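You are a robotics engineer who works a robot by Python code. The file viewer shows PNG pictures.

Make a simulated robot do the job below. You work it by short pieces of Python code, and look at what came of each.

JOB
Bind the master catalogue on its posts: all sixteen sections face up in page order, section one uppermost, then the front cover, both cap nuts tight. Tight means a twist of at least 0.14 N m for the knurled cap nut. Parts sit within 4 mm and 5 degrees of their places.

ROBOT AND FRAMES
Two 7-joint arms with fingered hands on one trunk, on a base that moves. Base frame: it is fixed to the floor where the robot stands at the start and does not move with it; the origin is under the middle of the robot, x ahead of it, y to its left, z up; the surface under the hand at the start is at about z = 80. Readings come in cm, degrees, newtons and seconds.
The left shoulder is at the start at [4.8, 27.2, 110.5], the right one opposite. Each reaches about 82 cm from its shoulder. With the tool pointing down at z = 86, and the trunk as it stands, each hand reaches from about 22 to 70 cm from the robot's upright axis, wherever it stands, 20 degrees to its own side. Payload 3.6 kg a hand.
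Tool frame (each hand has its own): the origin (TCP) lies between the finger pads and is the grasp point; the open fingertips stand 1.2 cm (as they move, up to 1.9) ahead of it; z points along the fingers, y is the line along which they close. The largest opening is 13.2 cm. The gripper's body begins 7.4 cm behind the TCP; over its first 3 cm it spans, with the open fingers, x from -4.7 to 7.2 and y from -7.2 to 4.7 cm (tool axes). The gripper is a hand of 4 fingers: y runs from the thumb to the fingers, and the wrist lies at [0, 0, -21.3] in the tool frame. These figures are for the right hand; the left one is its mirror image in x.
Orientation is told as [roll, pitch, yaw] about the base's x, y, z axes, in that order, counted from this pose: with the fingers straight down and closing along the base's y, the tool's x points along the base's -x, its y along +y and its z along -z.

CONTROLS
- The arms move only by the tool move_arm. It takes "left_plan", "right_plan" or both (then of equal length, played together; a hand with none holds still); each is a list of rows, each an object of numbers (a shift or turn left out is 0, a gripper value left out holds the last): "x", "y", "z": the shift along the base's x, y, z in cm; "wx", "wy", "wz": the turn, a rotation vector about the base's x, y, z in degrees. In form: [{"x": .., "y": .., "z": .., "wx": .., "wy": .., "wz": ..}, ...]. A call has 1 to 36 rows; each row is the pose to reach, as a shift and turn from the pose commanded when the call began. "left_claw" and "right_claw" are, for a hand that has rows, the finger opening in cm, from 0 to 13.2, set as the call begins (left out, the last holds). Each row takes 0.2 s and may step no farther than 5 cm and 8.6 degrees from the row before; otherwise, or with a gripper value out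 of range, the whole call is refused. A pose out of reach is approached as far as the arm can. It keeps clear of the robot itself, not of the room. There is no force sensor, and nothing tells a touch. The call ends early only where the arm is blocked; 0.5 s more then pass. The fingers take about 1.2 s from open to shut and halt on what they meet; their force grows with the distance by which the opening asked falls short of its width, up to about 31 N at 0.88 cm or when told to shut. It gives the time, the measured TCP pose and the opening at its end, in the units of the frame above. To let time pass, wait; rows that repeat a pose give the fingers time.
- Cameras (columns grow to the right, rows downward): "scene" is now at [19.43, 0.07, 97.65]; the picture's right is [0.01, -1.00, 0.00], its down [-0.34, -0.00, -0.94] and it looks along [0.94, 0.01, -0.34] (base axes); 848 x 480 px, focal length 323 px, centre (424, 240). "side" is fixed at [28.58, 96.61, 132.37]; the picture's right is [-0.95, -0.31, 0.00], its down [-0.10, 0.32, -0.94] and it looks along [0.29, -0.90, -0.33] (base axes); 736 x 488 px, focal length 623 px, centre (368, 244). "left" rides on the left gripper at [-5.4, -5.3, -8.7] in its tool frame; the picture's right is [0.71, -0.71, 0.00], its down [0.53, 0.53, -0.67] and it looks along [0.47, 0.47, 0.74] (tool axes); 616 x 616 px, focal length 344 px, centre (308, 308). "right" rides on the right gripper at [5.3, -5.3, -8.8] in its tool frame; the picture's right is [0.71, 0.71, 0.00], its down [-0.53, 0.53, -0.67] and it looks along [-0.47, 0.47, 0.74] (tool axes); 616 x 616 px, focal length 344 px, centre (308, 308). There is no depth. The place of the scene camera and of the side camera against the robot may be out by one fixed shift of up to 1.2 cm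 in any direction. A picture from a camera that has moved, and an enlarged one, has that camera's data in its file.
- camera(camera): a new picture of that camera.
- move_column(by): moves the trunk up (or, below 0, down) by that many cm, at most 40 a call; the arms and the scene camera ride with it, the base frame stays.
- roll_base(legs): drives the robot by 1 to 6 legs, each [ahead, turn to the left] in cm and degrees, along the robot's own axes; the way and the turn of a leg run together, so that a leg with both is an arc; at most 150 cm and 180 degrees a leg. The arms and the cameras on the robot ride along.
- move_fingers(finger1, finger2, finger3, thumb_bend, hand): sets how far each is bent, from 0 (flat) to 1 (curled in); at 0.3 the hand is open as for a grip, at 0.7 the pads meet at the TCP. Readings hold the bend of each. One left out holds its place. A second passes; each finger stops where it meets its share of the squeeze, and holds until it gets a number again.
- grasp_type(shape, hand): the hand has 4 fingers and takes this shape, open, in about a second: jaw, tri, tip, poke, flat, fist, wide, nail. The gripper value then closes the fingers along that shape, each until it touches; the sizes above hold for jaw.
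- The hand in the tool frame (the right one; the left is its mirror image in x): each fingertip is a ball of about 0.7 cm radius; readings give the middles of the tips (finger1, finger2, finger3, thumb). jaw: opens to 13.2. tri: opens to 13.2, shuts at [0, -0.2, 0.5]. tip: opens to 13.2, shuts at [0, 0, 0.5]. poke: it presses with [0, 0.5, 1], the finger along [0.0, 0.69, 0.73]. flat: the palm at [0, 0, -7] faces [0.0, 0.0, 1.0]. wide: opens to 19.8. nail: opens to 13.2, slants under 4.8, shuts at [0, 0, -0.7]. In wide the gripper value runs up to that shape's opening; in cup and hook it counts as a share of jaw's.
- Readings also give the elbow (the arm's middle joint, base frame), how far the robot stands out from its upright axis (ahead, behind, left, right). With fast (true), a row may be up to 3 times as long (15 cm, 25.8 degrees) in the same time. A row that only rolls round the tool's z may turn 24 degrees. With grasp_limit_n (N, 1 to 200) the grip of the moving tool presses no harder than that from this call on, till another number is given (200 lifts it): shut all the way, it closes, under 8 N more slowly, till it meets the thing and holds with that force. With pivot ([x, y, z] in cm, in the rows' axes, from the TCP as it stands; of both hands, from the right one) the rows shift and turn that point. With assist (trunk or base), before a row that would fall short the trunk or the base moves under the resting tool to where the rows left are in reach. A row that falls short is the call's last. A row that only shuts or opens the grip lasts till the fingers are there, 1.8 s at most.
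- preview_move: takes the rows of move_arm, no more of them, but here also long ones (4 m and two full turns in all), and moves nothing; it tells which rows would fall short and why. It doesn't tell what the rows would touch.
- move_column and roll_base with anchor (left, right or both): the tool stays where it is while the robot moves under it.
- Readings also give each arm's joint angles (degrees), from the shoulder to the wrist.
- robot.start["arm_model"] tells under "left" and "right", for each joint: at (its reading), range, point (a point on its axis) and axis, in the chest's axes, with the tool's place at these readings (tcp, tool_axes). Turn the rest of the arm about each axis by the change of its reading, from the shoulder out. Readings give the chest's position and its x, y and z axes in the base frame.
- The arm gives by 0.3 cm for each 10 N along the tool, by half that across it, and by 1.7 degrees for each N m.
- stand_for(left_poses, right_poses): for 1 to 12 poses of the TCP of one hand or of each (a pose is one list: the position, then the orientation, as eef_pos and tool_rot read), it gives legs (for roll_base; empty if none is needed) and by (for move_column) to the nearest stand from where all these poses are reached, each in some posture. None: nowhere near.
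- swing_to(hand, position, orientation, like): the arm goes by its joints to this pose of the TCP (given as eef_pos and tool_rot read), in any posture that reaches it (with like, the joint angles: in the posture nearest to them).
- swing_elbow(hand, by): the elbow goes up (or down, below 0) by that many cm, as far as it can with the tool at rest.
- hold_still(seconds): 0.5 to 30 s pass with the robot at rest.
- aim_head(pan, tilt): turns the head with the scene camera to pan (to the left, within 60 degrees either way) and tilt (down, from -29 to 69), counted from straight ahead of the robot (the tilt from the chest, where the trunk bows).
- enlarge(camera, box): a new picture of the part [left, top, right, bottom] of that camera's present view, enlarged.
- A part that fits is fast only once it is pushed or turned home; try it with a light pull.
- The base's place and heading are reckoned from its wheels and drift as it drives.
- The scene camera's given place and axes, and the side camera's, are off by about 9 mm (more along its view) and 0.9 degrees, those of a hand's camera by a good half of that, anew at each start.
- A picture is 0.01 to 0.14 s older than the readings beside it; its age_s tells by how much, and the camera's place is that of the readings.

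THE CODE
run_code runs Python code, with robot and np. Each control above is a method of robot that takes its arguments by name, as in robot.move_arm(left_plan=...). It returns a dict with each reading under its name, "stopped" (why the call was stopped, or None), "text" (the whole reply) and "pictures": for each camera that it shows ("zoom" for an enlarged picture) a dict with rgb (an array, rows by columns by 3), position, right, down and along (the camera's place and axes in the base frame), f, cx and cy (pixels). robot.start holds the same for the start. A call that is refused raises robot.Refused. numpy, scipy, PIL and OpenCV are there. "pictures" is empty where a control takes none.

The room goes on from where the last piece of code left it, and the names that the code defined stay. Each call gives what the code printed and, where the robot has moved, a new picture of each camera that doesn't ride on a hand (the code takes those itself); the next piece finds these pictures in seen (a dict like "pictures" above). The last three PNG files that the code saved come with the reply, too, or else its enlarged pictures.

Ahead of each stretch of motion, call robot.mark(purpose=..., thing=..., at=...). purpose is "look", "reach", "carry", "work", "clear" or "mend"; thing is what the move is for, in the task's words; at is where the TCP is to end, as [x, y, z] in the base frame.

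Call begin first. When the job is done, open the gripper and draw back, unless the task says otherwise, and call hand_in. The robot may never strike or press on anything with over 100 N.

Request:
begin()

```text
The code runs in /workdir/runs/start0.
t: 0.0
left_eef_pos: [43.31, 29.38, 124.65]
left_tool_rot: [-0.1, 0.0, 0.1]
left_gripper_width: 13.18
left_shape: jaw
left_bend: [0.3, 0.3, 0.3, 0.3]
left_fingertips: [[-7.26, -0.01, 0.49], [-0.08, 7.24, 0.54], [7.34, 0.07, 0.5], [-0.01, -7.29, 0.56]]
left_joint angles: [139.2, 65.4, -97.9, 70.7, -51.4, 115.2, -53.3]
left_elbow: [21.45, 42.71, 132.13]
right_eef_pos: [45.07, -7.47, 126.18]
right_tool_rot: [0.0, 0.1, -0.1]
right_gripper_width: 13.2
right_shape: jaw
right_bend: [0.3, 0.3, 0.3, 0.3]
right_fingertips: [[7.18, -0.07, 0.51], [0.01, 7.2, 0.54], [-7.15, -0.03, 0.54], [-0.04, -7.25, 0.54]]
right_joint angles: [141.3, 30.1, -96.4, 41.8, 136.1, -115.3, -44.3]
right_elbow: [25.92, -23.71, 133.29]
trunk travel left (down, up): [-34.9, 32.7]
robot x, y, heading: [0.21, 0.06, 0.0]
stands out: [53.1, 25.0, 50.0, 33.5]
chest position: [1.51, 0.04, 107.17]
chest axes: [[0.998, -0.0001, -0.0639], [0.0001, 1.0, 0.0], [0.0639, 0.0, 0.998]]
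head pan, tilt: [0.4, 20.1]
at 0 s; pictures: scene, side
```

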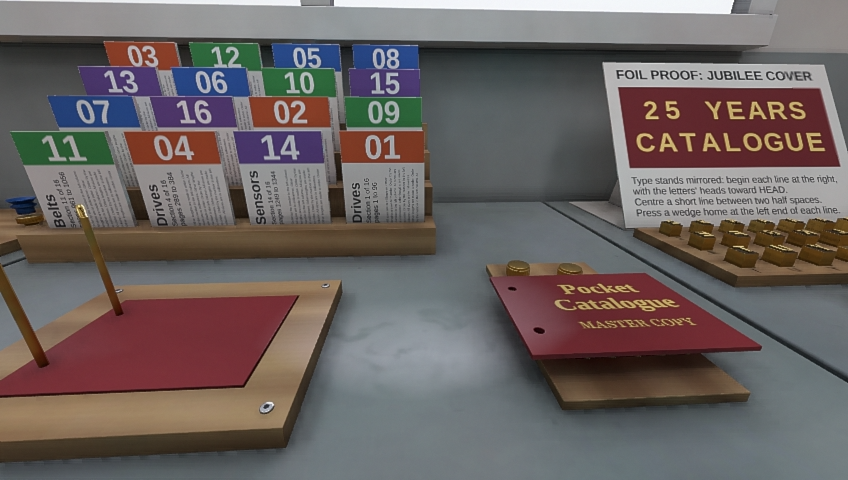

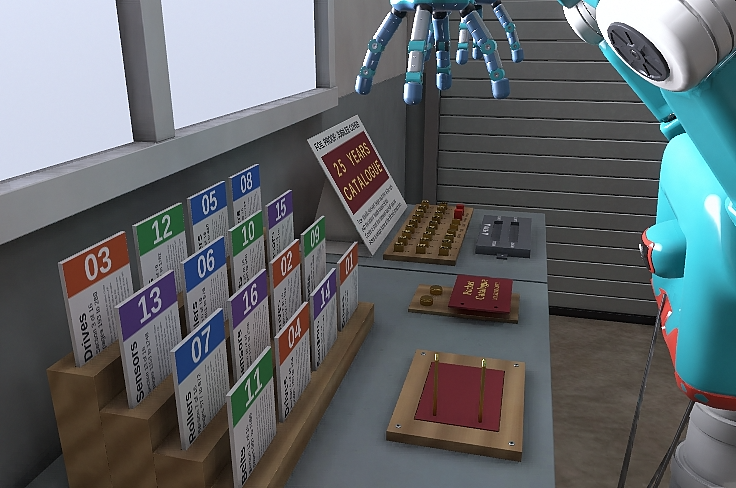

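```python
from PIL import Image
import json
print(robot.start.keys())
for k,v in robot.start['pictures'].items():
    print(k,{a:b for a,b in v.items() if a!='rgb'})
print(robot.start['arm_model'])
def save(p,name):
    Image.fromarray(np.asarray(p['rgb']).astype(np.uint8)).save(name)
r=robot.enlarge(camera='scene',box=[0,20,440,270]); save(r['pictures']['zoom'],'a.png'); print({a:b for a,b in r['pictures']['zoom'].items() if a!='rgb'}, r['pictures']['zoom']['rgb'].shape)
r=robot.enlarge(camera='scene',box=[0,190,360,480]); save(r['pictures']['zoom'],'b.png')
r=robot.enlarge(camera='scene',box=[470,240,780,420]); save(r['pictures']['zoom'],'c.png')
```

```text
dict_keys(['stopped', 'text', 't', 'left_eef_pos', 'left_tool_rot', 'left_gripper_width', 'left_shape', 'left_bend', 'left_fingertips', 'left_joint angles', 'left_elbow', 'right_eef_pos', 'right_tool_rot', 'right_gripper_width', 'right_shape', 'right_bend', 'right_fingertips', 'right_joint angles', 'right_elbow', 'trunk travel left (down, up)', 'robot x, y, heading', 'stands out', 'chest position', 'chest axes', 'head pan, tilt', 'pictures', 'arm_model'])
scene {'position': array([1.943e+01, 7.000e-02, 9.765e+01]), 'right': array([ 0.0061, -1.    ,  0.    ]), 'down': array([-0.3447, -0.0021, -0.9387]), 'along': array([ 0.9387,  0.0057, -0.3447]), 'f': 323.2, 'cx': 424.0, 'cy': 240.0, 'age_s': 0.019}
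right {'position': array([ 39.74, -12.71, 134.94]), 'right': array([-7.055e-01,  7.087e-01, -6.000e-04]), 'down': array([0.5268, 0.5253, 0.6682]), 'along': array([ 0.4738,  0.4711, -0.744 ]), 'f': 344.0, 'cx': 308.0, 'cy': 308.0, 'age_s': 0.042}
left {'position': array([ 48.71,  23.89, 133.37]), 'right': array([-0.7064, -0.7078,  0.    ]), 'down': array([-0.5252,  0.5242,  0.6704]), 'along': array([-0.4744,  0.4736, -0.742 ]), 'f': 344.0, 'cx': 308.0, 'cy': 308.0, 'age_s': 0.05}
side {'position': array([ 28.58,  96.61, 132.37]), 'right': array([-0.952 , -0.3059,  0.    ]), 'down': array([-0.1013,  0.3152, -0.9436]), 'along': array([ 0.2887, -0.8983, -0.3311]), 'f': 622.9, 'cx': 368.0, 'cy': 244.0, 'age_s': 0.046}
{'left': {'at': [139.22, 65.38, -97.9, 70.69, -51.38, 115.23, -53.3], 'range': [[-66.0, 170.0], [-23.0, 147.0], [-147.0, 147.0], [2.0, 144.0], [-164.0, 164.0], [-115.0, 115.0], [-172.0, 172.0]], 'point': [[1.89, 21.45, 0.15], [3.2, 27.21, 3.52], [7.27, 32.48, 10.1], [18.48, 42.53, 26.2], [25.53, 39.84, 32.23], [39.18, 29.26, 41.48], [39.53, 29.26, 35.99]], 'axis': [[0.0003, -0.9553, -0.2956], [-0.7578, -0.193, 0.6233], [-0.4348, -0.5628, -0.703], [0.6838, 0.3016, -0.6644], [-0.6968, 0.5402, -0.4719], [0.596, 0.8021, 0.038], [-0.0639, 0.0002, 0.998]], 'slides': [False, False, False, False, False, False, False], 'tcp': [40.54, 29.26, 20.23], 'tool_axes': [[-0.998, -0.0004, -0.0639], [-0.0004, 1.0, -0.0002], [0.0639, -0.0002, -0.998]]}, 'right': {'at': [141.31, 30.08, -96.39, 41.76, 136.13, -115.25, -44.32], 'range': [[-66.0, 170.0], [-23.0, 147.0], [-147.0, 147.0], [2.0, 144.0], [-164.0, 164.0], [-115.0, 115.0], [-172.0, 172.0]], 'point': [[1.89, -21.46, 0.14], [3.15, -27.21, 3.57], [8.84, -27.1, 10.99], [22.79, -24.05, 27.77], [29.05, -20.16, 34.03], [40.89, -7.52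, 43.17], [41.24, -7.52, 37.69]], 'axis': [[-0.0003, -0.9554, 0.2955], [0.7811, -0.1847, -0.5965], [0.6086, 0.0117, 0.7934], [-0.7607, 0.293, 0.5792], [0.6043, 0.6455, 0.4671], [0.7126, -0.7001, 0.0454], [0.0645, 0.0009, -0.9979]], 'slides': [False, False, False, False, False, False, False], 'tcp': [42.26, -7.5, 21.93], 'tool_axes': [[-0.9979, 0.0019, -0.0645], [0.0018, 1.0, 0.001], [0.0645, 0.0009, -0.9979]]}}
{'position': array([1.943e+01, 7.000e-02, 9.765e+01]), 'right': array([ 0.0061, -1.    ,  0.    ]), 'down': array([-0.3447, -0.0021, -0.9387]), 'along': array([ 0.9387,  0.0057, -0.3447]), 'f': 620.5, 'cx': 814.1, 'cy': 422.4, 'age_s': 0.019} (480, 848, 3)
at 0 s; pictures: a.png, b.png, c.png
```

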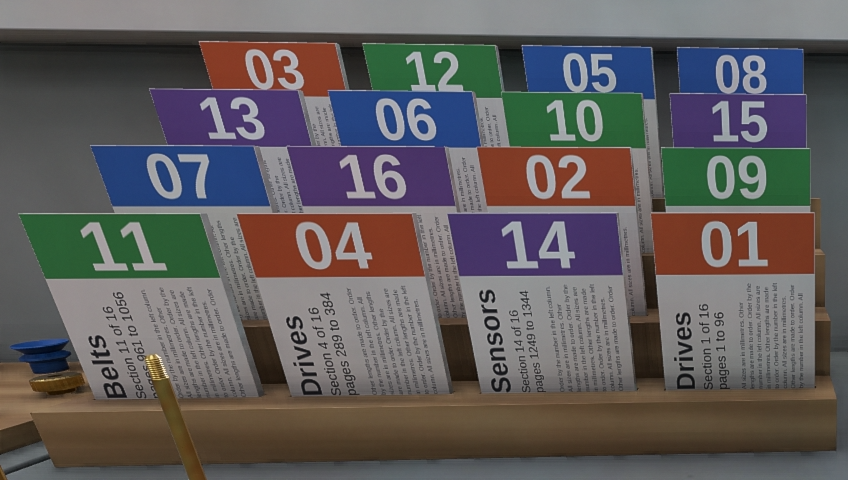

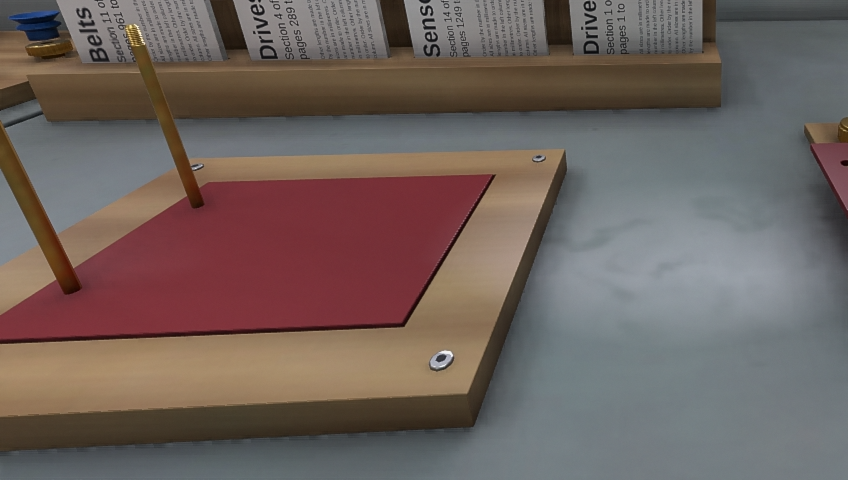

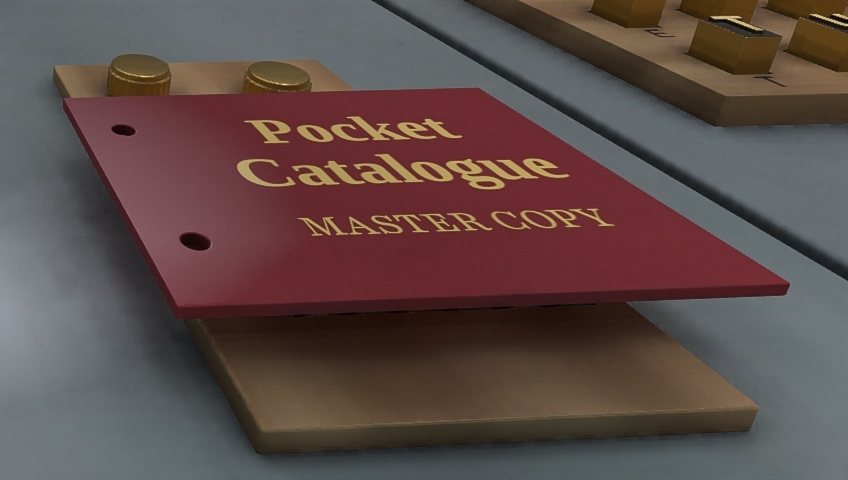

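```python
r=robot.camera(camera='left'); save(r['pictures']['left'],'a.png'); L0=r['pictures']['left']
r=robot.camera(camera='right'); save(r['pictures']['right'],'b.png'); R0=r['pictures']['right']
r=robot.enlarge(camera='side',box=[370,250,560,480]); save(r['pictures']['zoom'],'c.png')
```

```text
at 0 s; pictures: a.png, b.png, c.png
```

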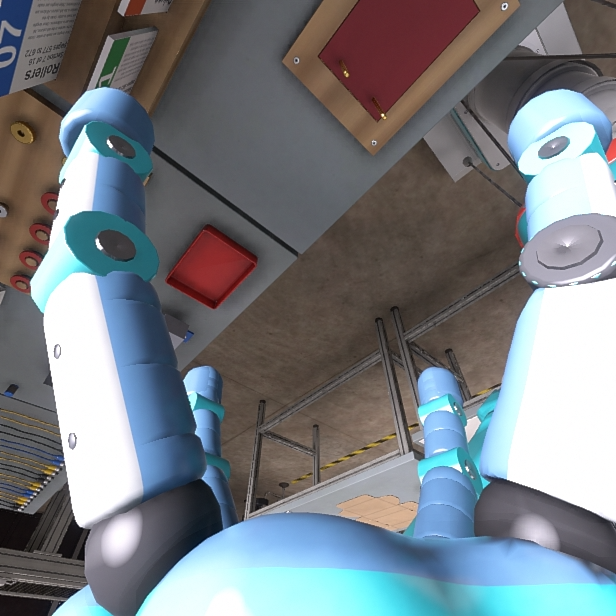

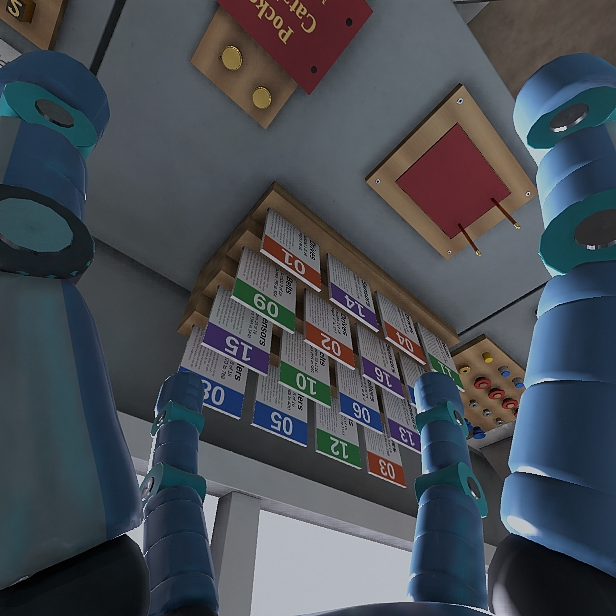

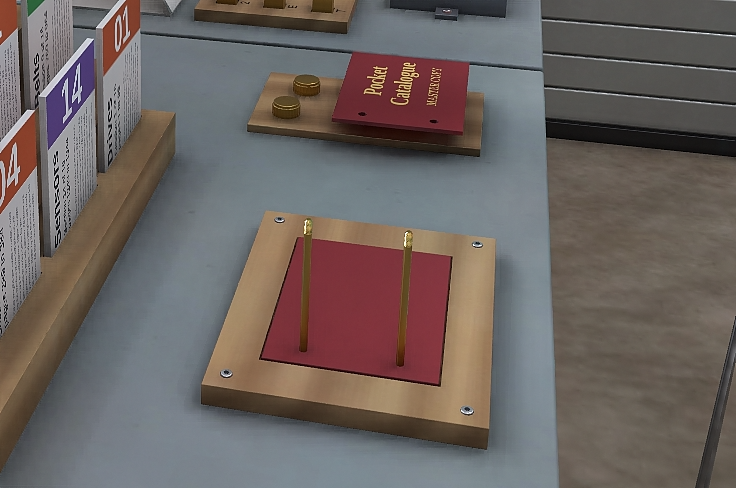

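```python
import cv2
from scipy.spatial.transform import Rotation as Rot
from scipy.optimize import least_squares
def ray(p,u,v):
    d=np.array(p['along'])+np.array(p['right'])*(u-p['cx'])/p['f']+np.array(p['down'])*(v-p['cy'])/p['f']
    return np.array(p['position'],float),d/np.linalg.norm(d)
def proj(p,X):
    d=np.asarray(X,float)-np.array(p['position'])
    z=d@np.array(p['along'])
    return np.stack([p['cx']+p['f']*(d@np.array(p['right']))/z,p['cy']+p['f']*(d@np.array(p['down']))/z],-1)
def tri(obs):
    A=np.zeros((3,3));b=np.zeros(3)
    for p,u,v in obs:
        o,d=ray(p,u,v);M=np.eye(3)-np.outer(d,d);A+=M;b+=M@o
    X=np.linalg.solve(A,b)
    return X,[round(float(np.linalg.norm(np.cross(X-ray(p,u,v)[0],ray(p,u,v)[1]))),2) for p,u,v in obs]
def onz(p,u,v,z):
    o,d=ray(p,u,v);return o+d*(z-o[2])/d[2]
Z={}
def zoom(cam,box,name,key=None):
    r=robot.enlarge(camera=cam,box=box);p=r['pictures']['zoom'];save(p,name)
    if key: Z[key]=p
    return p
np.set_printoptions(precision=2,suppress=True,linewidth=150)
zoom('right',[350,70,550,270],'a.png','r_b')
zoom('left',[270,0,530,170],'b.png','l_b')
zoom('right',[180,0,380,140],'c.png','r_c')
```

```text
at 0 s; pictures: a.png, b.png, c.png
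```

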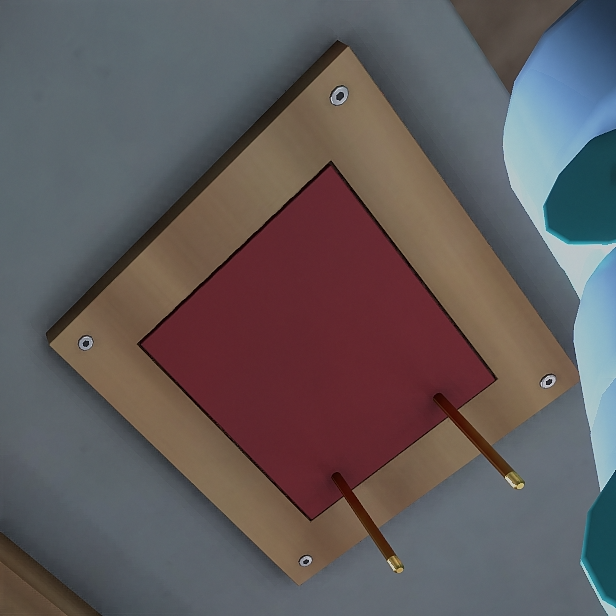

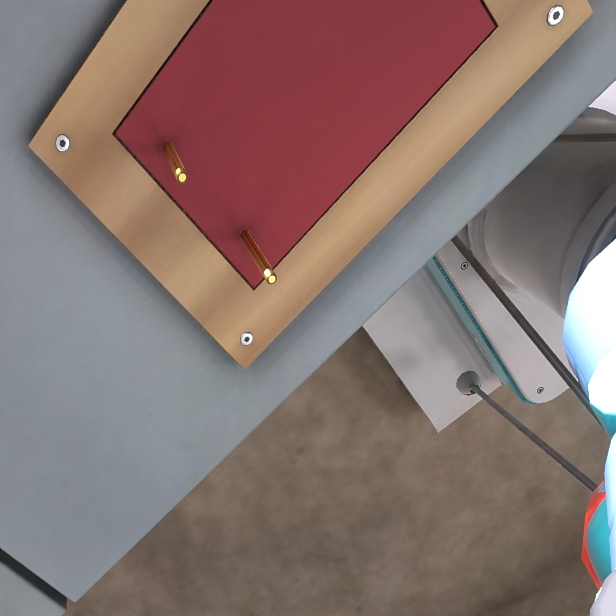

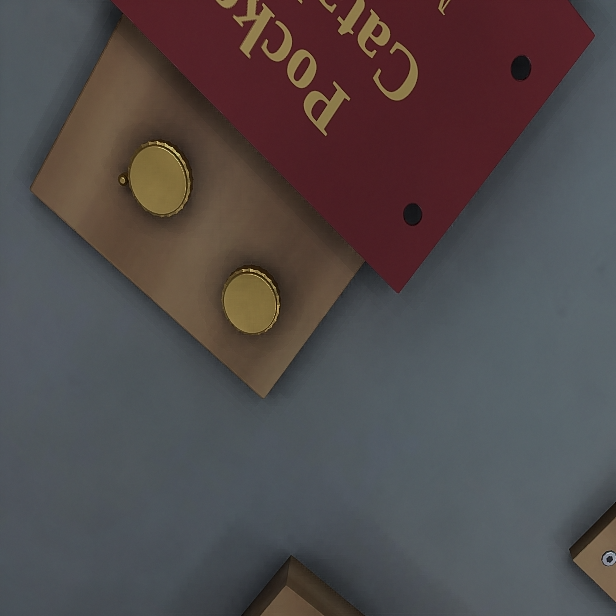

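```python
zoom('scene',[0,190,360,480],'a.png','s_b')
zoom('side',[375,335,535,470],'b.png','d_b')
zoom('side',[395,265,535,335],'c.png','d_c')
zoom('scene',[470,240,780,420],'x.png','s_c')
zoom('scene',[0,20,440,270],'x.png','s_r')
zoom('side',[375,335,535,470],'b.png','d_b')
zoom('side',[395,265,535,335],'c.png','d_c')
zoom('side',[40,150,390,488],'a.png','d_r')
```

```text
at 0 s; pictures: b.png, c.png, a.png
```

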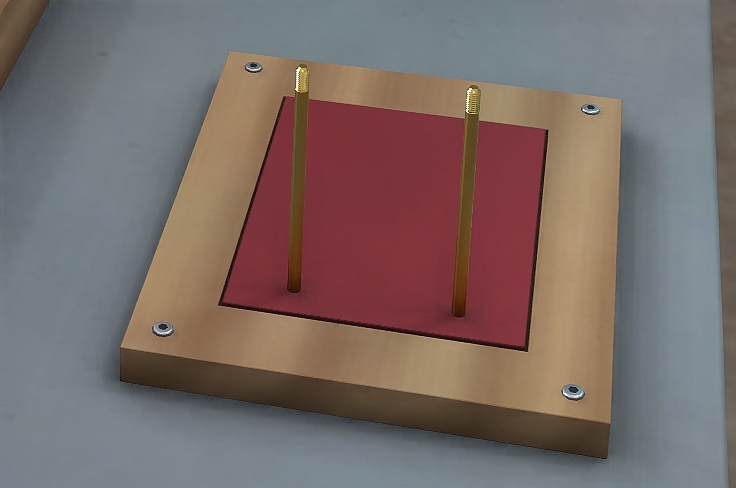

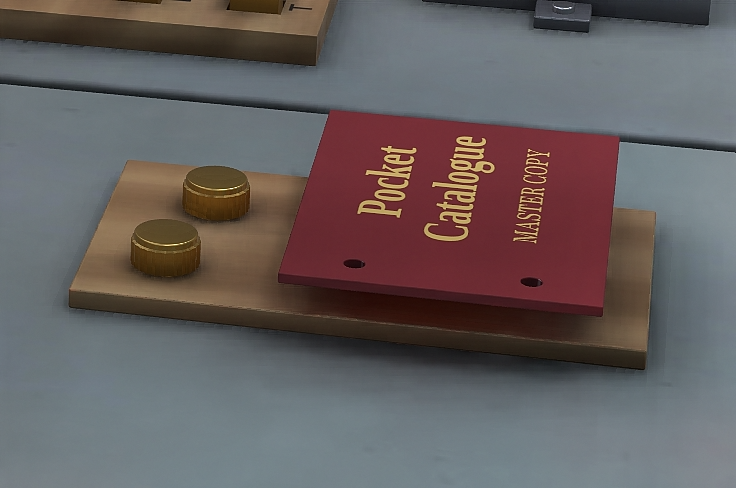

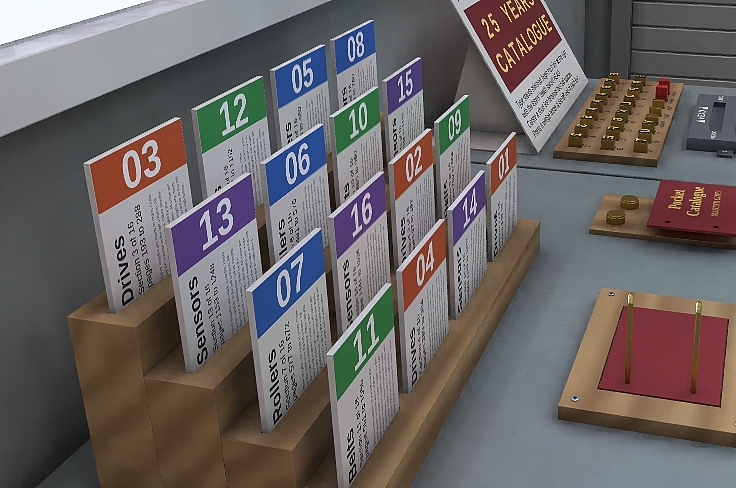

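```python
zoom('right',[170,170,480,490],'a.png','r_r')
print(Z['s_b']['f'],Z['d_b']['f'])
```

```text
534.9 2251.7
at 0 s; pictures: a.png
```

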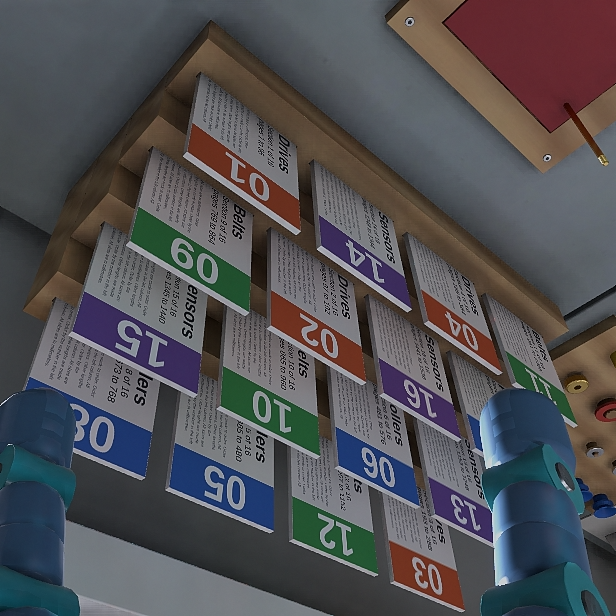

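```python
OBS={
'r_b':dict(sBR=(86,343),sFR=(339,96),sBL=(306,561),sFL=(548,381),ptF=(399,570),ptN=(519,485),pbF=(336,476),pbN=(438,398),cBR=(141,344),cFR=(331,163),cBL=(311,519),cFL=(495,379)),
'l_b':dict(sBL=(62,143),sFL=(246,339),sFR=(555,15),ptF=(181,177),ptN=(270,279),pbF=(169,146),pbN=(246,233),cBL=(116,133),cFL=(255,288),cFR=(496,26)),
's_b':dict(sBR=(538,157),sFR=(441,359),sBL=(196,166),ptF=(132,26),pbF=(197,205),pbN=(72,290),cBR=(493,175),cFR=(404,322),cBL=(207,182)),
'd_b':dict(sBR=(253,66),sFR=(590,108),sBL=(163,328),sFL=(573,391),ptF=(302,66),ptN=(473,87),pbF=(293,290),pbN=(459,314),cBR=(285,97),cFR=(547,129),cBL=(222,302),cFL=(526,347)),
'r_c':dict(hF=(412,214),hN=(520,68),fBL=(398,292),fFL=(594,36),nL=(250,303),nR=(158,180)),
's_c':dict(hF=(123,129),hN=(195,241),fBL=(64,99),fFL=(177,306),fFR=(789,282),fBR=(479,88),nL=(139,65),nR=(276,72)),
'd_c':dict(hF=(354,263),hN=(531,282),fBL=(279,273),fFL=(603,306),fFR=(620,136),fBR=(329,111),nL=(165,232),nR=(216,178)),
}
def sec(d):
    o={}
    for k,(l,r) in d.items():
        if l: o['%02dL'%k]=l
        if r: o['%02dR'%k]=r
    return o
OBS['s_r']=sec({1:((651,213),(814,212)),14:((449,213),(617,213)),4:((237,214),(411,214)),11:((18,213),(201,213)),9:((661,148),(810,149)),2:((478,148),(631,148)),16:((287,147),(445,147)),7:((91,145),(254,146)),15:((670,94),(807,95)),10:((503,92),(643,93)),6:((328,91),(472,92)),13:((149,89),(298,90)),8:((677,47),(804,49)),5:((522,45),(652,47)),12:((362,43),(496,45)),3:((199,41),(338,43))})
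OBS['d_r']=sec({3:((89,164),(181,119)),12:((197,109),(262,77)),5:((275,70),(325,45)),8:((335,39),(374,21)),13:((171,227),(251,175)),6:((266,162),(323,125)),10:((334,116),(377,88)),15:((387,80),(421,58)),7:((252,290),(321,229)),16:((334,214),(384,172)),2:((393,162),(431,129)),9:((440,120),(469,96)),11:((334,352),(392,284)),4:((402,268),(445,220)),14:((453,209),(484,171)),1:((491,161),(515,133))})
OBS['r_r']=sec({1:((300,229),(186,153)),14:((411,307),(319,246)),4:((503,372),(425,318)),9:((249,311),(130,241)),2:((366,381),(270,325)),16:((460,438),(382,399)),15:((197,392),(72,333)),10:((320,455),(221,407)),6:((420,505),(338,466)),8:((145,475),None),5:((274,528),(169,487)),12:((377,572),(293,539)),3:((464,608),(392,580))})
def corr(p,e):
    R=Rot.from_rotvec(np.radians(e[3:])).as_matrix()
    q={k:v for k,v in p.items()}
    q['position']=np.array(p['position'])+e[:3]
    for k in('right','down','along'): q[k]=R@np.array(p[k])
    return q
names=sorted({n for o in OBS.values() for n in o})
cams='sdrl'
X0=np.array([tri([(Z[k],*o[n]) for k,o in OBS.items() if n in o])[0] for n in names])
def res(x):
    E=x[:24].reshape(4,6);X=x[24:].reshape(-1,3);r=[]
    for k,o in OBS.items():
        p=corr(Z[k],E[cams.index(k[0])]);f0={'s':323,'d':623,'r':344,'l':344}[k[0]]
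        idx=[names.index(n) for n in o]
        r+=list(((proj(p,X[idx])-np.array(list(o.values())))/1.5).ravel())
    for i,c in enumerate(cams):
        s=(0.6,0.55) if c in 'sd' else (0.3,0.3)
        r+=list(E[i,:3]/s[0])+list(E[i,3:]/s[1])
    return np.array(r)
s=least_squares(res,np.r_[np.zeros(24),X0.ravel()],loss='soft_l1')
E0=s.x[:24].reshape(4,6);P0=dict(zip(names,s.x[24:].reshape(-1,3)))
print(E0, np.sqrt(np.mean(s.fun**2)))
for n in names: print(n,P0[n])
```

```text
[[-0.78  0.01 -0.38 -0.28 -0.09 -0.15]
 [-0.18 -0.62 -1.31 -0.12 -0.09  0.04]
 [ 0.05 -0.01 -0.06  0.06  0.11  0.  ]
 [ 0.12  0.13  0.71  0.17 -0.03 -0.04]] 0.5103723226849096
01L [60.47 10.59 96.19]
01R [61.3   0.22 96.24]
02L [ 65.59  23.6  100.31]
02R [ 66.29  13.16 100.35]
03L [ 75.72  49.68 108.62]
03R [ 76.43  39.04 108.68]
04L [58.99 35.88 96.11]
04R [59.61 25.44 96.03]
05L [ 77.13  24.35 108.75]
05R [ 77.86  13.88 108.83]
06L [ 70.58  36.6  104.5 ]
06R [ 71.34  26.24 104.52]
07L [ 64.09  48.88 100.23]
07R [ 64.73  38.46 100.23]
08L [ 77.87  11.7  108.84]
08R [ 78.59   1.2  108.85]
09L [ 66.24  10.97 100.42]
09R [ 66.99   0.57 100.39]
10L [ 71.4   23.94 104.56]
10R [ 72.13  13.61 104.6 ]
11L [58.2  48.47 96.08]
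11R [58.89 38.04 96.04]
12L [ 76.42  36.98 108.71]
12R [ 77.16  26.57 108.77]
13L [ 69.86  49.29 104.42]
13R [ 70.51  38.84 104.41]
14L [59.72 23.16 96.13]
14R [60.55 12.82 96.15]
15L [ 72.09  11.32 104.57]
15R [ 72.88   0.93 104.66]
16L [ 64.82  36.21 100.3 ]
16R [ 65.63  25.9  100.34]
cBL [44.13 27.05 82.02]
cBR [45.08 11.85 82.04]
cFL [33.2  26.36 82.  ]
cFR [34.15 11.11 82.07]
fBL [46.11 -6.11 83.55]
fBR [ 47.12 -21.43  83.56]
fFL [35.27 -6.74 83.57]
fFR [ 36.15 -21.95  83.67]
hF [43.79 -7.62 83.61]
hN [37.79 -7.99 83.57]
nL [ 51.   -10.19  82.68]
nR [ 50.27 -15.53  82.71]
pbF [41.8  25.53 82.05]
pbN [35.76 25.15 82.05]
ptF [41.82 25.54 91.36]
ptN [35.79 25.18 91.36]
sBL [45.8  29.28 82.05]
sBR [46.97  9.82 82.15]
sFL [31.35 28.41 82.02]
sFR [32.55  8.95 82.1 ]
at 0 s; pictures: none, as the robot has not moved
```

```python
zoom('left',[380,0,616,236],'a.png','l_base')
zoom('side',[436,0,736,488],'b.png','d_rob')
for n,(u,v) in dict(edge1=(298,254),edge2=(424,137),edge3=(566,2)).items():
    print(n,onz(corr(L0,E0[3]),u,v,80))
for n,(u,v) in dict(b1=(455,181),b2=(424,137),b3=(497,168),b4=(510,160)).items():
    print(n,[onz(corr(L0,E0[3]),u,v,z) for z in (0,15,30)])
print(robot.start['text'])
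```

```text
edge1 [25.14 50.52 80.  ]
edge2 [26.16 22.91 80.  ]
edge3 [27.18  3.07 80.  ]
b1 [array([-29.98,  21.45,   0.  ]), array([-21.17,  21.74,  15.  ]), array([-12.35,  22.03,  30.  ])]
b2 [array([-7.39, 21.27,  0.  ]), array([-1.1 , 21.58, 15.  ]), array([ 5.19, 21.89, 30.  ])]
b3 [array([-36.76,   7.51,   0.  ]), array([-27.19,   9.36,  15.  ]), array([-17.61,  11.2 ,  30.  ])]
b4 [array([-37.35,   2.71,   0.  ]), array([-27.7 ,   5.09,  15.  ]), array([-18.06,   7.47,  30.  ])]
t: 0.0
left_eef_pos: [43.31, 29.38, 124.65]
left_tool_rot: [-0.1, 0.0, 0.1]
left_gripper_width: 13.18
left_shape: jaw
left_bend: [0.3, 0.3, 0.3, 0.3]
left_fingertips: [[-7.26, -0.01, 0.49], [-0.08, 7.24, 0.54], [7.34, 0.07, 0.5], [-0.01, -7.29, 0.56]]
left_joint angles: [139.2, 65.4, -97.9, 70.7, -51.4, 115.2, -53.3]
left_elbow: [21.45, 42.71, 132.13]
right_eef_pos: [45.07, -7.47, 126.18]
right_tool_rot: [0.0, 0.1, -0.1]
right_gripper_width: 13.2
right_shape: jaw
right_bend: [0.3, 0.3, 0.3, 0.3]
right_fingertips: [[7.18, -0.07, 0.51], [0.01, 7.2, 0.54], [-7.15, -0.03, 0.54], [-0.04, -7.25, 0.54]]
right_joint angles: [141.3, 30.1, -96.4, 41.8, 136.1, -115.3, -44.3]
right_elbow: [25.92, -23.71, 133.29]
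trunk travel left (down, up): [-34.9, 32.7]
robot x, y, heading: [0.21, 0.06, 0.0]
stands out: [53.1, 25.0, 50.0, 33.5]
chest position: [1.51, 0.04, 107.17]
chest axes: [[0.998, -0.0001, -0.0639], [0.0001, 1.0, 0.0], [0.0639, 0.0, 0.998]]
head pan, tilt: [0.4, 20.1]
at 0 s; pictures: a.png, b.png
```

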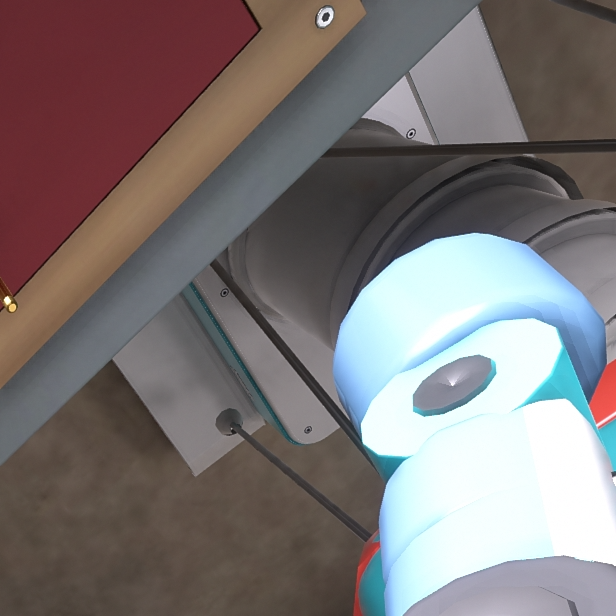

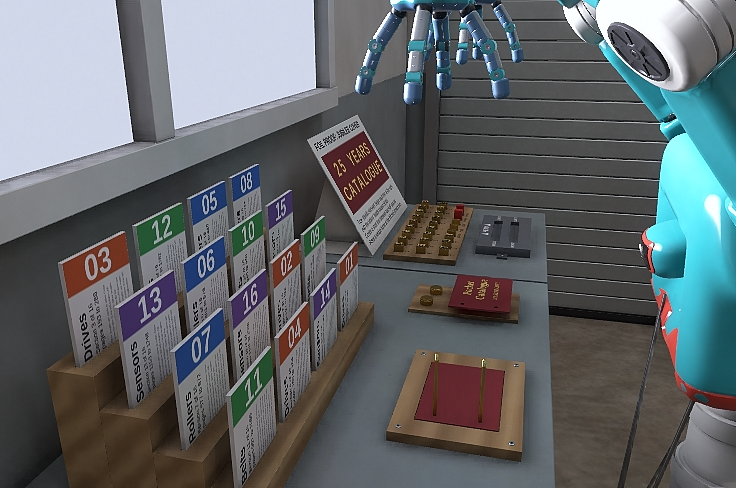

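```python
SD=corr(robot.start['pictures']['side'],E0[1]); SC0=corr(robot.start['pictures']['scene'],E0[0]); RC0=corr(R0,E0[2])
def ony(p,u,v,y):
    o,d=ray(p,u,v);return o+d*(y-o[1])/d[1]
for uv in [(662,170),(657,220),(640,245),(652,285),(662,330),(680,385),(688,410),(672,470),(665,485),(622,487),(660,320)]:
    print(uv,ony(SD,*uv,0))
print('rack front top right corner',tri([(SD,374,305),(SC0,436,224),(RC0,274,182)]))
print('rack fr bottom', onz(SC0,436,254,80), onz(SC0,28,262,80))
# sill: lower front edge seen in scene & side; intersect planes
def plane(p,a,b):
    o,d1=ray(p,*a);_,d2=ray(p,*b);n=np.cross(d1,d2);return n/np.linalg.norm(n),o
def line(pl1,pl2,y):
    A=np.array([pl1[0],pl2[0],[0,1,0]]);b=[pl1[0]@pl1[1],pl2[0]@pl2[1],y];return np.linalg.solve(A,b)
a=plane(SC0,(0,33),(770,47));b=plane(SD,(0,243),(338,106))
print('sill lower front',line(a,b,0),line(a,b,40))
a=plane(SC0,(0,13),(775,17));b=plane(SD,(0,213),(338,88))
print('sill upper front',line(a,b,0),line(a,b,40))
print('wall foot',onz(SC0,440,203,80),onz(SC0,540,203,80))
print('tray', onz(SC0,562,403,81),onz(SC0,749,397,81),onz(SC0,486,265,81),onz(SC0,562,409,80))
print('proof card',tri([(SC0,603,62),(SD,307,139)]),tri([(SC0,824,64),(SD,357,115)]))
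```

```text
(662, 170) [ 15.29   0.   111.78]
(657, 220) [ 14.91   0.   104.37]
(640, 245) [ 16.68   0.   100.31]
(652, 285) [14.18  0.   94.16]
(662, 330) [11.77  0.   86.95]
(680, 385) [ 7.89  0.   77.95]
(688, 410) [ 6.11  0.   73.74]
(672, 470) [ 6.72 -0.   62.07]
(665, 485) [ 7.33  0.   58.89]
(622, 487) [13.77 -0.   56.79]
(660, 320) [12.28  0.   88.58]
rack front top right corner (array([58.26, -1.54, 84.33]), [0.55, 0.64, 0.74])
rack fr bottom [60.25 -1.53 80.  ] [56.75 51.33 80.  ]
sill lower front [ 84.67   0.   110.79] [ 82.14  40.   110.74]
sill upper front [ 84.44   0.   114.58] [ 81.86  40.   113.92]
wall foot [90.41 -3.39 80.  ] [ 90.95 -26.25  80.  ]
tray [33.97 -8.47 81.  ] [ 34.54 -20.53  81.  ] [54.45 -7.4  81.  ] [34.44 -8.81 80.  ]
proof card (array([ 83.78, -31.6 , 107.52]), [0.07, 0.07]) (array([ 86.26, -73.58, 107.59]), [0.11, 0.11])
at 0 s; pictures: none, as the robot has not moved
```

```python
AM=robot.start['arm_model']['right']
q0=np.array(AM['at']);JP=np.array(AM['point']);JA=np.array(AM['axis']);JA/=np.linalg.norm(JA,axis=1)[:,None];JR=np.array(AM['range'])
TA=np.array(AM['tool_axes']).T; U,_,Vt=np.linalg.svd(TA);TA=U@Vt;TP=np.array(AM['tcp'])
def rod(a,t):
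    K=np.array([[0,-a[2],a[1]],[a[2],0,-a[0]],[-a[1],a[0],0]]);return np.eye(3)+np.sin(t)*K+(1-np.cos(t))*K@K
def fk(q):
    R=np.eye(3);t=np.zeros(3);pts=[];axs=[]
    for i in range(7):
        pts.append(R@JP[i]+t);axs.append(R@JA[i])
        Ri=rod(JA[i],np.radians(q[i]-q0[i]));t=t+R@(JP[i]-Ri@JP[i]);R=R@Ri
    return R@TP+t,R@TA,np.array(pts),np.array(axs)
def Rz(d): return Rot.from_euler('z',d,degrees=True).as_matrix()
def Ry(d): return Rot.from_euler('y',d,degrees=True).as_matrix()
def Rx(d): return Rot.from_euler('x',d,degrees=True).as_matrix()
RD=np.diag([-1.,1,-1])
def rpy2R(r): return Rot.from_euler('xyz',r,degrees=True).as_matrix()@RD
def R2rpy(R): return Rot.from_matrix(R@RD.T).as_euler('xyz',degrees=True)
def chest(st):
    x,y,hd,h=st[:4];bow=st[4] if len(st)>4 else 3.66
    return np.array([x,y,107.17+h])+Rz(hd)@np.array([1.3,0,0]),Rz(hd)@Ry(bow)
QM=JR.mean(1);QH=(JR[:,1]-JR[:,0])/2
def ik(p,R,C,q=None,it=80,center=0.15):
    cp,cR=C;p=cR.T@(p-cp);R=cR.T@R
    q=np.array(q if q is not None else [40,30,0,70,0,0,0],float)
    for k in range(it):
        tp,tR,pts,axs=fk(q)
        e=np.r_[(p-tp)/30,Rot.from_matrix(R@tR.T).as_rotvec()]
        J=np.vstack([np.cross(axs,tp-pts).T/30,axs.T])
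        Jp=J.T@np.linalg.inv(J@J.T+0.002*np.eye(6))
        u=(q-QM)/QH
        g=-center*u**5*(k<it-10)
        dq=Jp@e+(np.eye(7)-Jp@J)@g
        m=np.abs(dq).max()
        if m>0.3:dq*=0.3/m
        q=np.clip(q+np.degrees(dq),JR[:,0],JR[:,1])
    tp,tR,pts,axs=fk(q)
    return q,np.linalg.norm(p-tp)+30*Rot.from_matrix(R@tR.T).magnitude(),(cR@pts.T).T+cp
PSI=3.6
ex,ey,ez=Rz(PSI).T
S_rack=np.column_stack([ey,-ez,-ex]); S_bind=np.column_stack([ex,ey,ez])
def graspR(al):  # tool axes in section axes (a,b,n)
    z=np.array([np.sin(np.radians(al)),np.cos(np.radians(al)),0]);c=np.array([0,0,1.]);w=np.cross(z,c)
    return np.column_stack([(c+w)/2**.5,(w-c)/2**.5,z])
TOP={k:(P0['%02dL'%k]+P0['%02dR'%k])/2+0.25*ex for k in range(1,17)}
PM=(P0['ptF']+P0['ptN'])/2
for k in (1,14,4,11,9,2,16,7,15,10,6,13,8,5,12,3): print(k,TOP[k],Rz(-PSI)@TOP[k])
print(PM,Rz(-PSI)@PM)
for al in (0,20,35):
    G=graspR(al)
    poses=[list(TOP[k]-1.3*ez)+list(R2rpy(S_rack@G)) for k in (1,11,8,3)]+[list(TOP[k]+10*ez)+list(R2rpy(S_rack@G)) for k in (8,3)]
    poses+=[list(PM-12.3*ey+1*ez)+list(R2rpy(S_bind@G)),list(PM-12.3*ey-6*ez)+list(R2rpy(S_bind@Rx(-10)@G))]
    r=robot.stand_for(right_poses=[[float(v) for v in p] for p in poses]);print(al,r['text'])
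```

```text
1 [61.14  5.42 96.22] [61.36  1.57 96.22]
14 [60.38 18.   96.14] [61.39 14.18 96.14]
4 [59.55 30.67 96.07] [61.36 26.87 96.07]
11 [58.79 43.27 96.06] [61.39 39.49 96.06]
9 [ 66.87   5.79 100.4 ] [ 67.1    1.57 100.4 ]
2 [ 66.19  18.4  100.33] [ 67.22  14.2  100.33]
16 [ 65.47  31.07 100.32] [ 67.29  26.89 100.32]
7 [ 64.66  43.69 100.23] [ 67.27  39.54 100.23]
15 [ 72.73   6.15 104.62] [ 72.98   1.57 104.62]
10 [ 72.02  18.79 104.58] [ 73.05  14.23 104.58]
6 [ 71.21  31.43 104.51] [ 73.05  26.9  104.51]
13 [ 70.44  44.08 104.42] [ 73.07  39.57 104.42]
8 [ 78.48   6.47 108.84] [ 78.73   1.53 108.84]
5 [ 77.74  19.13 108.79] [ 78.79  14.21 108.79]
12 [ 77.04  31.79 108.74] [ 78.88  26.89 108.74]
3 [ 76.33  44.37 108.65] [ 78.96  39.49 108.65]
[38.8  25.36 91.36] [40.32 22.87 91.36]
0 legs: [[0.0, 56.3], [27.04, 0.0], [0.0, 3.7]]
by: 20.0
20 legs: [[0.0, 56.3], [27.04, 0.0], [0.0, 3.7]]
by: 10.0
35 legs: [[0.0, 45.0], [21.21, 0.0], [0.0, 15.0]]
by: 10.0
at 0 s; pictures: scene, side
```

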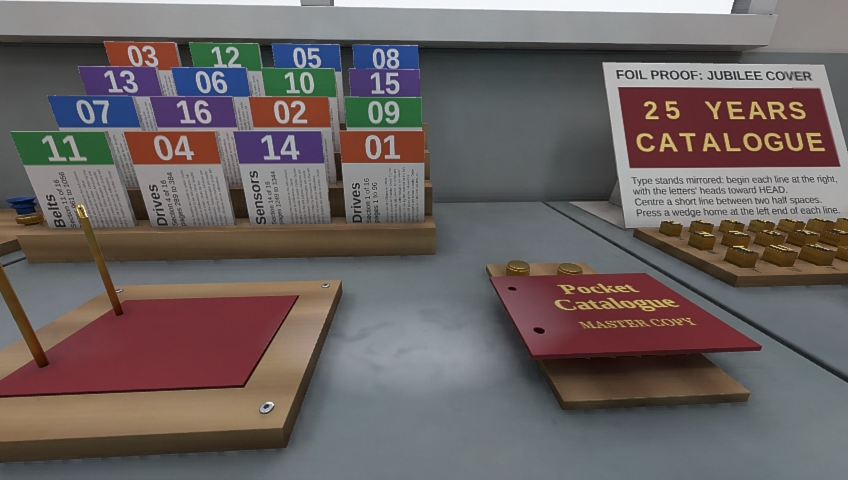

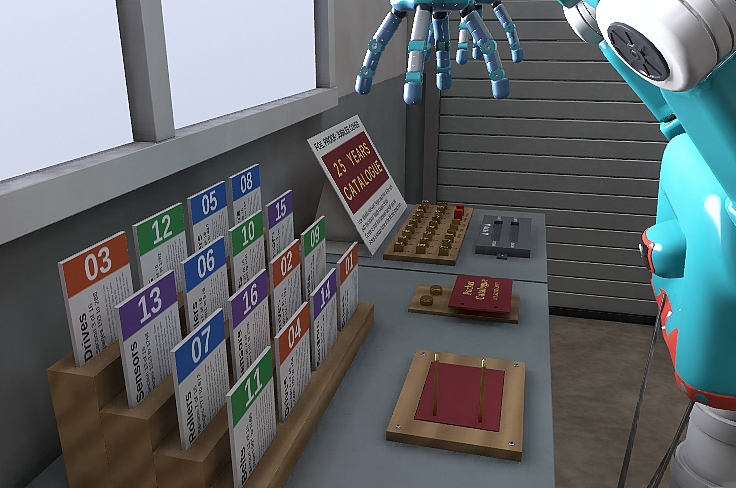

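```python
import time,itertools
def poses_for(al):
    G=graspR(al)
    ps=[(TOP[k]-1.3*ez,S_rack@G) for k in (1,11,8,3)]+[(TOP[k]+6*ez,S_rack@G) for k in (8,3)]
    ps+=[(PM-12.3*ey+2*ez,S_bind@G),(PM-12.3*ey-6*ez,S_bind@Rx(-10)@G)]
    return ps
def evalstand(st,al,verbose=False):
    C=chest(st);worst=1e9;out=[]
    for p,R in poses_for(al):
        best=None
        for qi in ([60,40,-40,60,60,-60,0],[20,40,0,90,0,60,0],[60,40,-40,60,-100,60,0]):
            q,e,pts=ik(p,R,C,qi,it=40)
            m=np.min(QH-np.abs(q-QM))-20*e
            if best is None or m>best[0]:best=(m,q,e,pts)
            if m>25 and not verbose:break
        worst=min(worst,best[0]);out.append(best)
        if verbose:print(p,round(best[0],1),best[1].round(0),round(best[2],2),'elbow',best[3][3],'wrist',best[3][5])
        if worst<-10 and not verbose:break
    return worst
t=time.time();rs=[]
for x,y,hd,h,al in itertools.product((4,8,12),(16,24,32),(40,55,70),(0,10,18),(15,35)):
    # cheap reach prefilter
    C=chest((x,y,hd,h));sh=C[0]+C[1]@JP[1]
    d=[np.linalg.norm(p-21.3*R[:,2]-sh) for p,R in poses_for(al)]
    if max(d)>59.5 or min(d)<24: continue
    rs.append((round(max(d),1),round(min(d),1),x,y,hd,h,al))
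rs.sort();print(len(rs));
for r in rs[:60]:print(r)
```

```text
119
(np.float64(44.5), np.float64(32.9), 12, 16, 70, 18, 35)
(np.float64(45.0), np.float64(29.7), 12, 16, 70, 10, 35)
(np.float64(46.1), np.float64(27.8), 12, 24, 70, 10, 15)
(np.float64(46.1), np.float64(33.7), 12, 24, 55, 18, 35)
(np.float64(47.2), np.float64(28.2), 12, 16, 70, 18, 15)
(np.float64(47.3), np.float64(35.5), 8, 16, 70, 18, 35)
(np.float64(47.4), np.float64(30.6), 12, 24, 55, 10, 35)
(np.float64(47.8), np.float64(30.4), 12, 24, 70, 18, 15)
(np.float64(47.8), np.float64(33.1), 8, 24, 70, 18, 15)
(np.float64(47.9), np.float64(28.7), 12, 24, 70, 18, 35)
(np.float64(48.3), np.float64(30.4), 12, 24, 55, 18, 15)
(np.float64(48.4), np.float64(28.7), 12, 32, 55, 10, 15)
(np.float64(48.4), np.float64(31.2), 12, 32, 55, 18, 15)
(np.float64(48.6), np.float64(25.1), 12, 24, 70, 10, 35)
(np.float64(48.6), np.float64(25.9), 12, 16, 70, 0, 35)
(np.float64(48.6), np.float64(32.3), 8, 16, 70, 10, 35)
(np.float64(48.9), np.float64(25.5), 12, 16, 70, 10, 15)
(np.float64(49.0), np.float64(31.7), 12, 16, 55, 18, 35)
(np.float64(49.6), np.float64(30.8), 8, 24, 70, 10, 15)
(np.float64(49.7), np.float64(29.9), 12, 32, 55, 18, 35)
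(np.float64(49.8), np.float64(36.5), 8, 24, 55, 18, 35)
(np.float64(50.0), np.float64(27.9), 12, 24, 55, 10, 15)
(np.float64(50.2), np.float64(27.8), 12, 24, 70, 0, 15)
(np.float64(50.2), np.float64(34.2), 8, 32, 55, 18, 15)
(np.float64(50.3), np.float64(28.4), 12, 16, 55, 10, 35)
(np.float64(50.4), np.float64(31.4), 8, 16, 70, 18, 15)
(np.float64(50.4), np.float64(35.4), 12, 32, 40, 18, 35)
(np.float64(50.6), np.float64(34.4), 12, 32, 40, 18, 15)
(np.float64(50.7), np.float64(31.7), 8, 24, 70, 18, 35)
(np.float64(50.8), np.float64(25.8), 12, 24, 55, 0, 35)
(np.float64(51.0), np.float64(26.4), 12, 32, 55, 10, 35)
(np.float64(51.0), np.float64(32.5), 8, 24, 55, 10, 35)
(np.float64(51.1), np.float64(38.4), 4, 16, 70, 18, 35)
(np.float64(51.3), np.float64(35.5), 12, 24, 40, 18, 35)
(np.float64(51.4), np.float64(36.1), 4, 24, 70, 18, 15)
(np.float64(51.6), np.float64(32.5), 12, 32, 40, 10, 35)
(np.float64(51.6), np.float64(33.7), 8, 24, 55, 18, 15)
(np.float64(51.9), np.float64(24.5), 8, 16, 70, 0, 35)
(np.float64(51.9), np.float64(28.4), 8, 24, 70, 10, 35)
(np.float64(51.9), np.float64(31.9), 8, 32, 55, 10, 15)
(np.float64(52.1), np.float64(29.0), 8, 16, 70, 10, 15)
(np.float64(52.2), np.float64(32.2), 12, 32, 40, 10, 15)
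(np.float64(52.3), np.float64(31.7), 4, 16, 70, 10, 35)
(np.float64(52.4), np.float64(26.4), 12, 32, 70, 18, 35)
(np.float64(52.4), np.float64(28.7), 12, 32, 55, 0, 15)
(np.float64(52.4), np.float64(29.8), 12, 24, 40, 10, 35)
(np.float64(52.4), np.float64(34.9), 8, 16, 55, 18, 35)
(np.float64(52.6), np.float64(29.4), 8, 32, 70, 18, 15)
(np.float64(52.7), np.float64(26.2), 12, 32, 70, 18, 15)
(np.float64(52.8), np.float64(25.4), 12, 16, 70, 0, 15)
(np.float64(53.0), np.float64(26.8), 8, 32, 70, 10, 15)
(np.float64(53.1), np.float64(28.1), 12, 16, 55, 18, 15)
(np.float64(53.1), np.float64(34.0), 4, 24, 70, 10, 15)
(np.float64(53.2), np.float64(33.0), 8, 32, 55, 18, 35)
(np.float64(53.3), np.float64(31.5), 8, 24, 55, 10, 15)
(np.float64(53.4), np.float64(30.8), 8, 24, 70, 0, 15)
(np.float64(53.5), np.float64(29.1), 8, 16, 55, 10, 35)
(np.float64(53.5), np.float64(39.2), 4, 24, 55, 18, 35)
(np.float64(53.7), np.float64(34.8), 4, 16, 70, 18, 15)
(np.float64(53.8), np.float64(26.4), 12, 24, 55, 0, 15)
at 0 s; pictures: none, as the robot has not moved
```

```python
from scipy.spatial.transform import Slerp
print('behind table legs',onz(corr(L0,E0[3]),380,322,0),onz(corr(L0,E0[3]),262,402,0),onz(corr(L0,E0[3]),410,455,80))
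for st,al in [((6,22,60,12),25),((8,20,62,12),15),((8,18,62,12),30)]:
    print('STAND',st,al)
    C=chest(st);G=graspR(al)
    pb,Rb=PM-12.3*ey+2*ez,S_bind@G
    for qi in ([20,40,0,90,0,60,0],[20,40,0,90,0,-60,0],[20,40,0,90,-100,60,100]):
        q,e,pts=ik(pb,Rb,C,qi,it=120);print(' over posts',q.round(0),round(e,2),'elbow',pts[3],'wrist',pts[5])
        if e>0.3: continue
        q2,e,pts=ik(PM-12.3*ey-6*ez,S_bind@Rx(-10)@G,C,q);print('   low',q2.round(0),round(e,2),'elbow',pts[3],'wrist',pts[5])
        for k in (1,11,8,3):
            pa,Ra=TOP[k]+6*ez,S_rack@G;sl=Slerp([0,1],Rot.from_matrix([Rb,Ra]));qq=q;wm=99;we=0
            for s in np.linspace(0,1,10):
                qq,e,pts=ik(pb+(pa-pb)*s+12*np.sin(np.pi*s)*ez,sl(s).as_matrix(),C,qq,it=20);wm=min(wm,np.min(QH-np.abs(qq-QM)));we=max(we,e)
            qq,e,pts=ik(TOP[k]-1.3*ez,Ra,C,qq,it=30)
            print('   ',k,qq.round(0),round(wm),round(max(we,e),2),'elbow',pts[3])
```

```text
behind table legs [-71.91  89.64   0.  ] [-76.99 195.82   0.  ] [-59.17  82.3   80.  ]
STAND (6, 22, 60, 12) 25
 over posts [ -66.  -23.   32.  128.  -52.   76. -156.] 3.36 elbow [  7.02  -3.19 104.43] wrist [33.45 -5.88 92.93]
 over posts [-66. -23.  32. 128. 128. -76.  24.] 3.36 elbow [  7.02  -3.19 104.43] wrist [33.44 -5.86 92.91]
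 over posts [ -33.   78.  -80.  129. -122.  -90.  -97.] 0.0 elbow [ 51.9  -13.12 113.19] wrist [31.8  -6.73 93.36]
   low [ -29.   71.  -79.  121. -113.  -83.  -98.] 0.0 elbow [ 50.63 -12.98 109.68] wrist [31.78 -6.44 88.71]
    1 [ -13.  141.  -77.  124. -130.  -40. -119.] 0 9.85 elbow [ 53.57   3.99 140.94]
    11 [ -45.  147.    9.  114. -148.   -8.  -44.] 0 17.18 elbow [ 56.5   15.31 137.42]
    8 [ -29.  143.  -63.   80. -141.  -72.  -84.] 0 10.39 elbow [ 55.35   7.94 139.75]
    3 [ -49.  147.    4.   69. -164.  -51.  -26.] 0 12.04 elbow [ 57.09  15.38 136.5 ]
STAND (8, 20, 62, 12) 15
 over posts [ -66.  -23.   33.  128.  -55.   82. -154.] 2.15 elbow [  9.9   -5.16 104.45] wrist [36.45 -7.17 93.08]
 over posts [-66. -23.  33. 128. 125. -82.  25.] 2.15 elbow [  9.9   -5.16 104.45] wrist [36.44 -7.16 93.06]
 over posts [-31.  79. -81. 130.  54.  84.  84.] 0.0 elbow [ 55.67 -12.99 113.35] wrist [35.37 -7.78 93.37]
   low [-28.  73. -80. 121.  63.  77.  83.] 0.0 elbow [ 54.46 -12.95 109.98] wrist [35.35 -7.47 88.94]
    1 [  7. 145. -84. 134.  23.  19.  89.] 0 18.8 elbow [ 52.45   0.02 142.99]
    11 [-44. 147.   9. 112.   2.  13. 172.] 0 17.89 elbow [ 58.55  14.93 137.7 ]
    8 [ 13. 141. -70.  92.  -7.  57. 129.] 0 15.83 elbow [ 53.37  -1.1  141.76]
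    3 [-51. 147.  17.  67. -14.  56. 172.] 0 10.91 elbow [ 59.25  15.91 136.22]
STAND (8, 18, 62, 12) 30
 over posts [-34.  68. -77. 133.  61.  86.  73.] 0.0 elbow [ 51.63 -17.03 109.28] wrist [30.11 -5.98 93.37]
   low [-32.  62. -75. 124.  70.  81.  72.] 0.0 elbow [ 50.07 -16.72 106.4 ] wrist [30.1  -5.7  88.57]
    1 [ -0. 140. -86. 130.  50.  36.  59.] 0 10.68 elbow [ 54.84  -1.45 141.2 ]
    11 [-49. 147.  18. 114.  43.   1. 125.] 0 26.82 elbow [ 59.06  13.79 136.58]
    8 [ 13. 139. -75.  90.  13.  60. 113.] 0 14.75 elbow [ 54.26  -3.54 140.77]
    3 [-49. 147.  15.  73.   0.  44. 163.] 0 18.39 elbow [ 59.02  13.62 136.72]
 over posts [-66. -23.  13. 132. 131. -66.  12.] 16.77 elbow [  9.66  -6.26 104.09] wrist [34.94  0.02 91.46]
 over posts [-34.  68. -77. 133.  61.  86.  73.] 0.0 elbow [ 51.59 -17.07 109.3 ] wrist [30.11 -5.98 93.37]
   low [-32.  62. -75. 124.  70.  81.  72.] 0.0 elbow [ 50.07 -16.72 106.4 ] wrist [30.1  -5.7  88.57]
    1 [ -0. 140. -86. 130.  50.  36.  59.] 0 10.68 elbow [ 54.84  -1.45 141.2 ]
    11 [-49. 147.  18. 114.  43.   1. 125.] 0 26.81 elbow [ 59.06  13.79 136.58]
    8 [ 13. 139. -75.  90.  13.  60. 113.] 0 14.75 elbow [ 54.26  -3.54 140.77]
    3 [-49. 147.  15.  73.   0.  44. 163.] 0 18.39 elbow [ 59.02  13.62 136.72]
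at 0 s; pictures: none, as the robot has not moved
```

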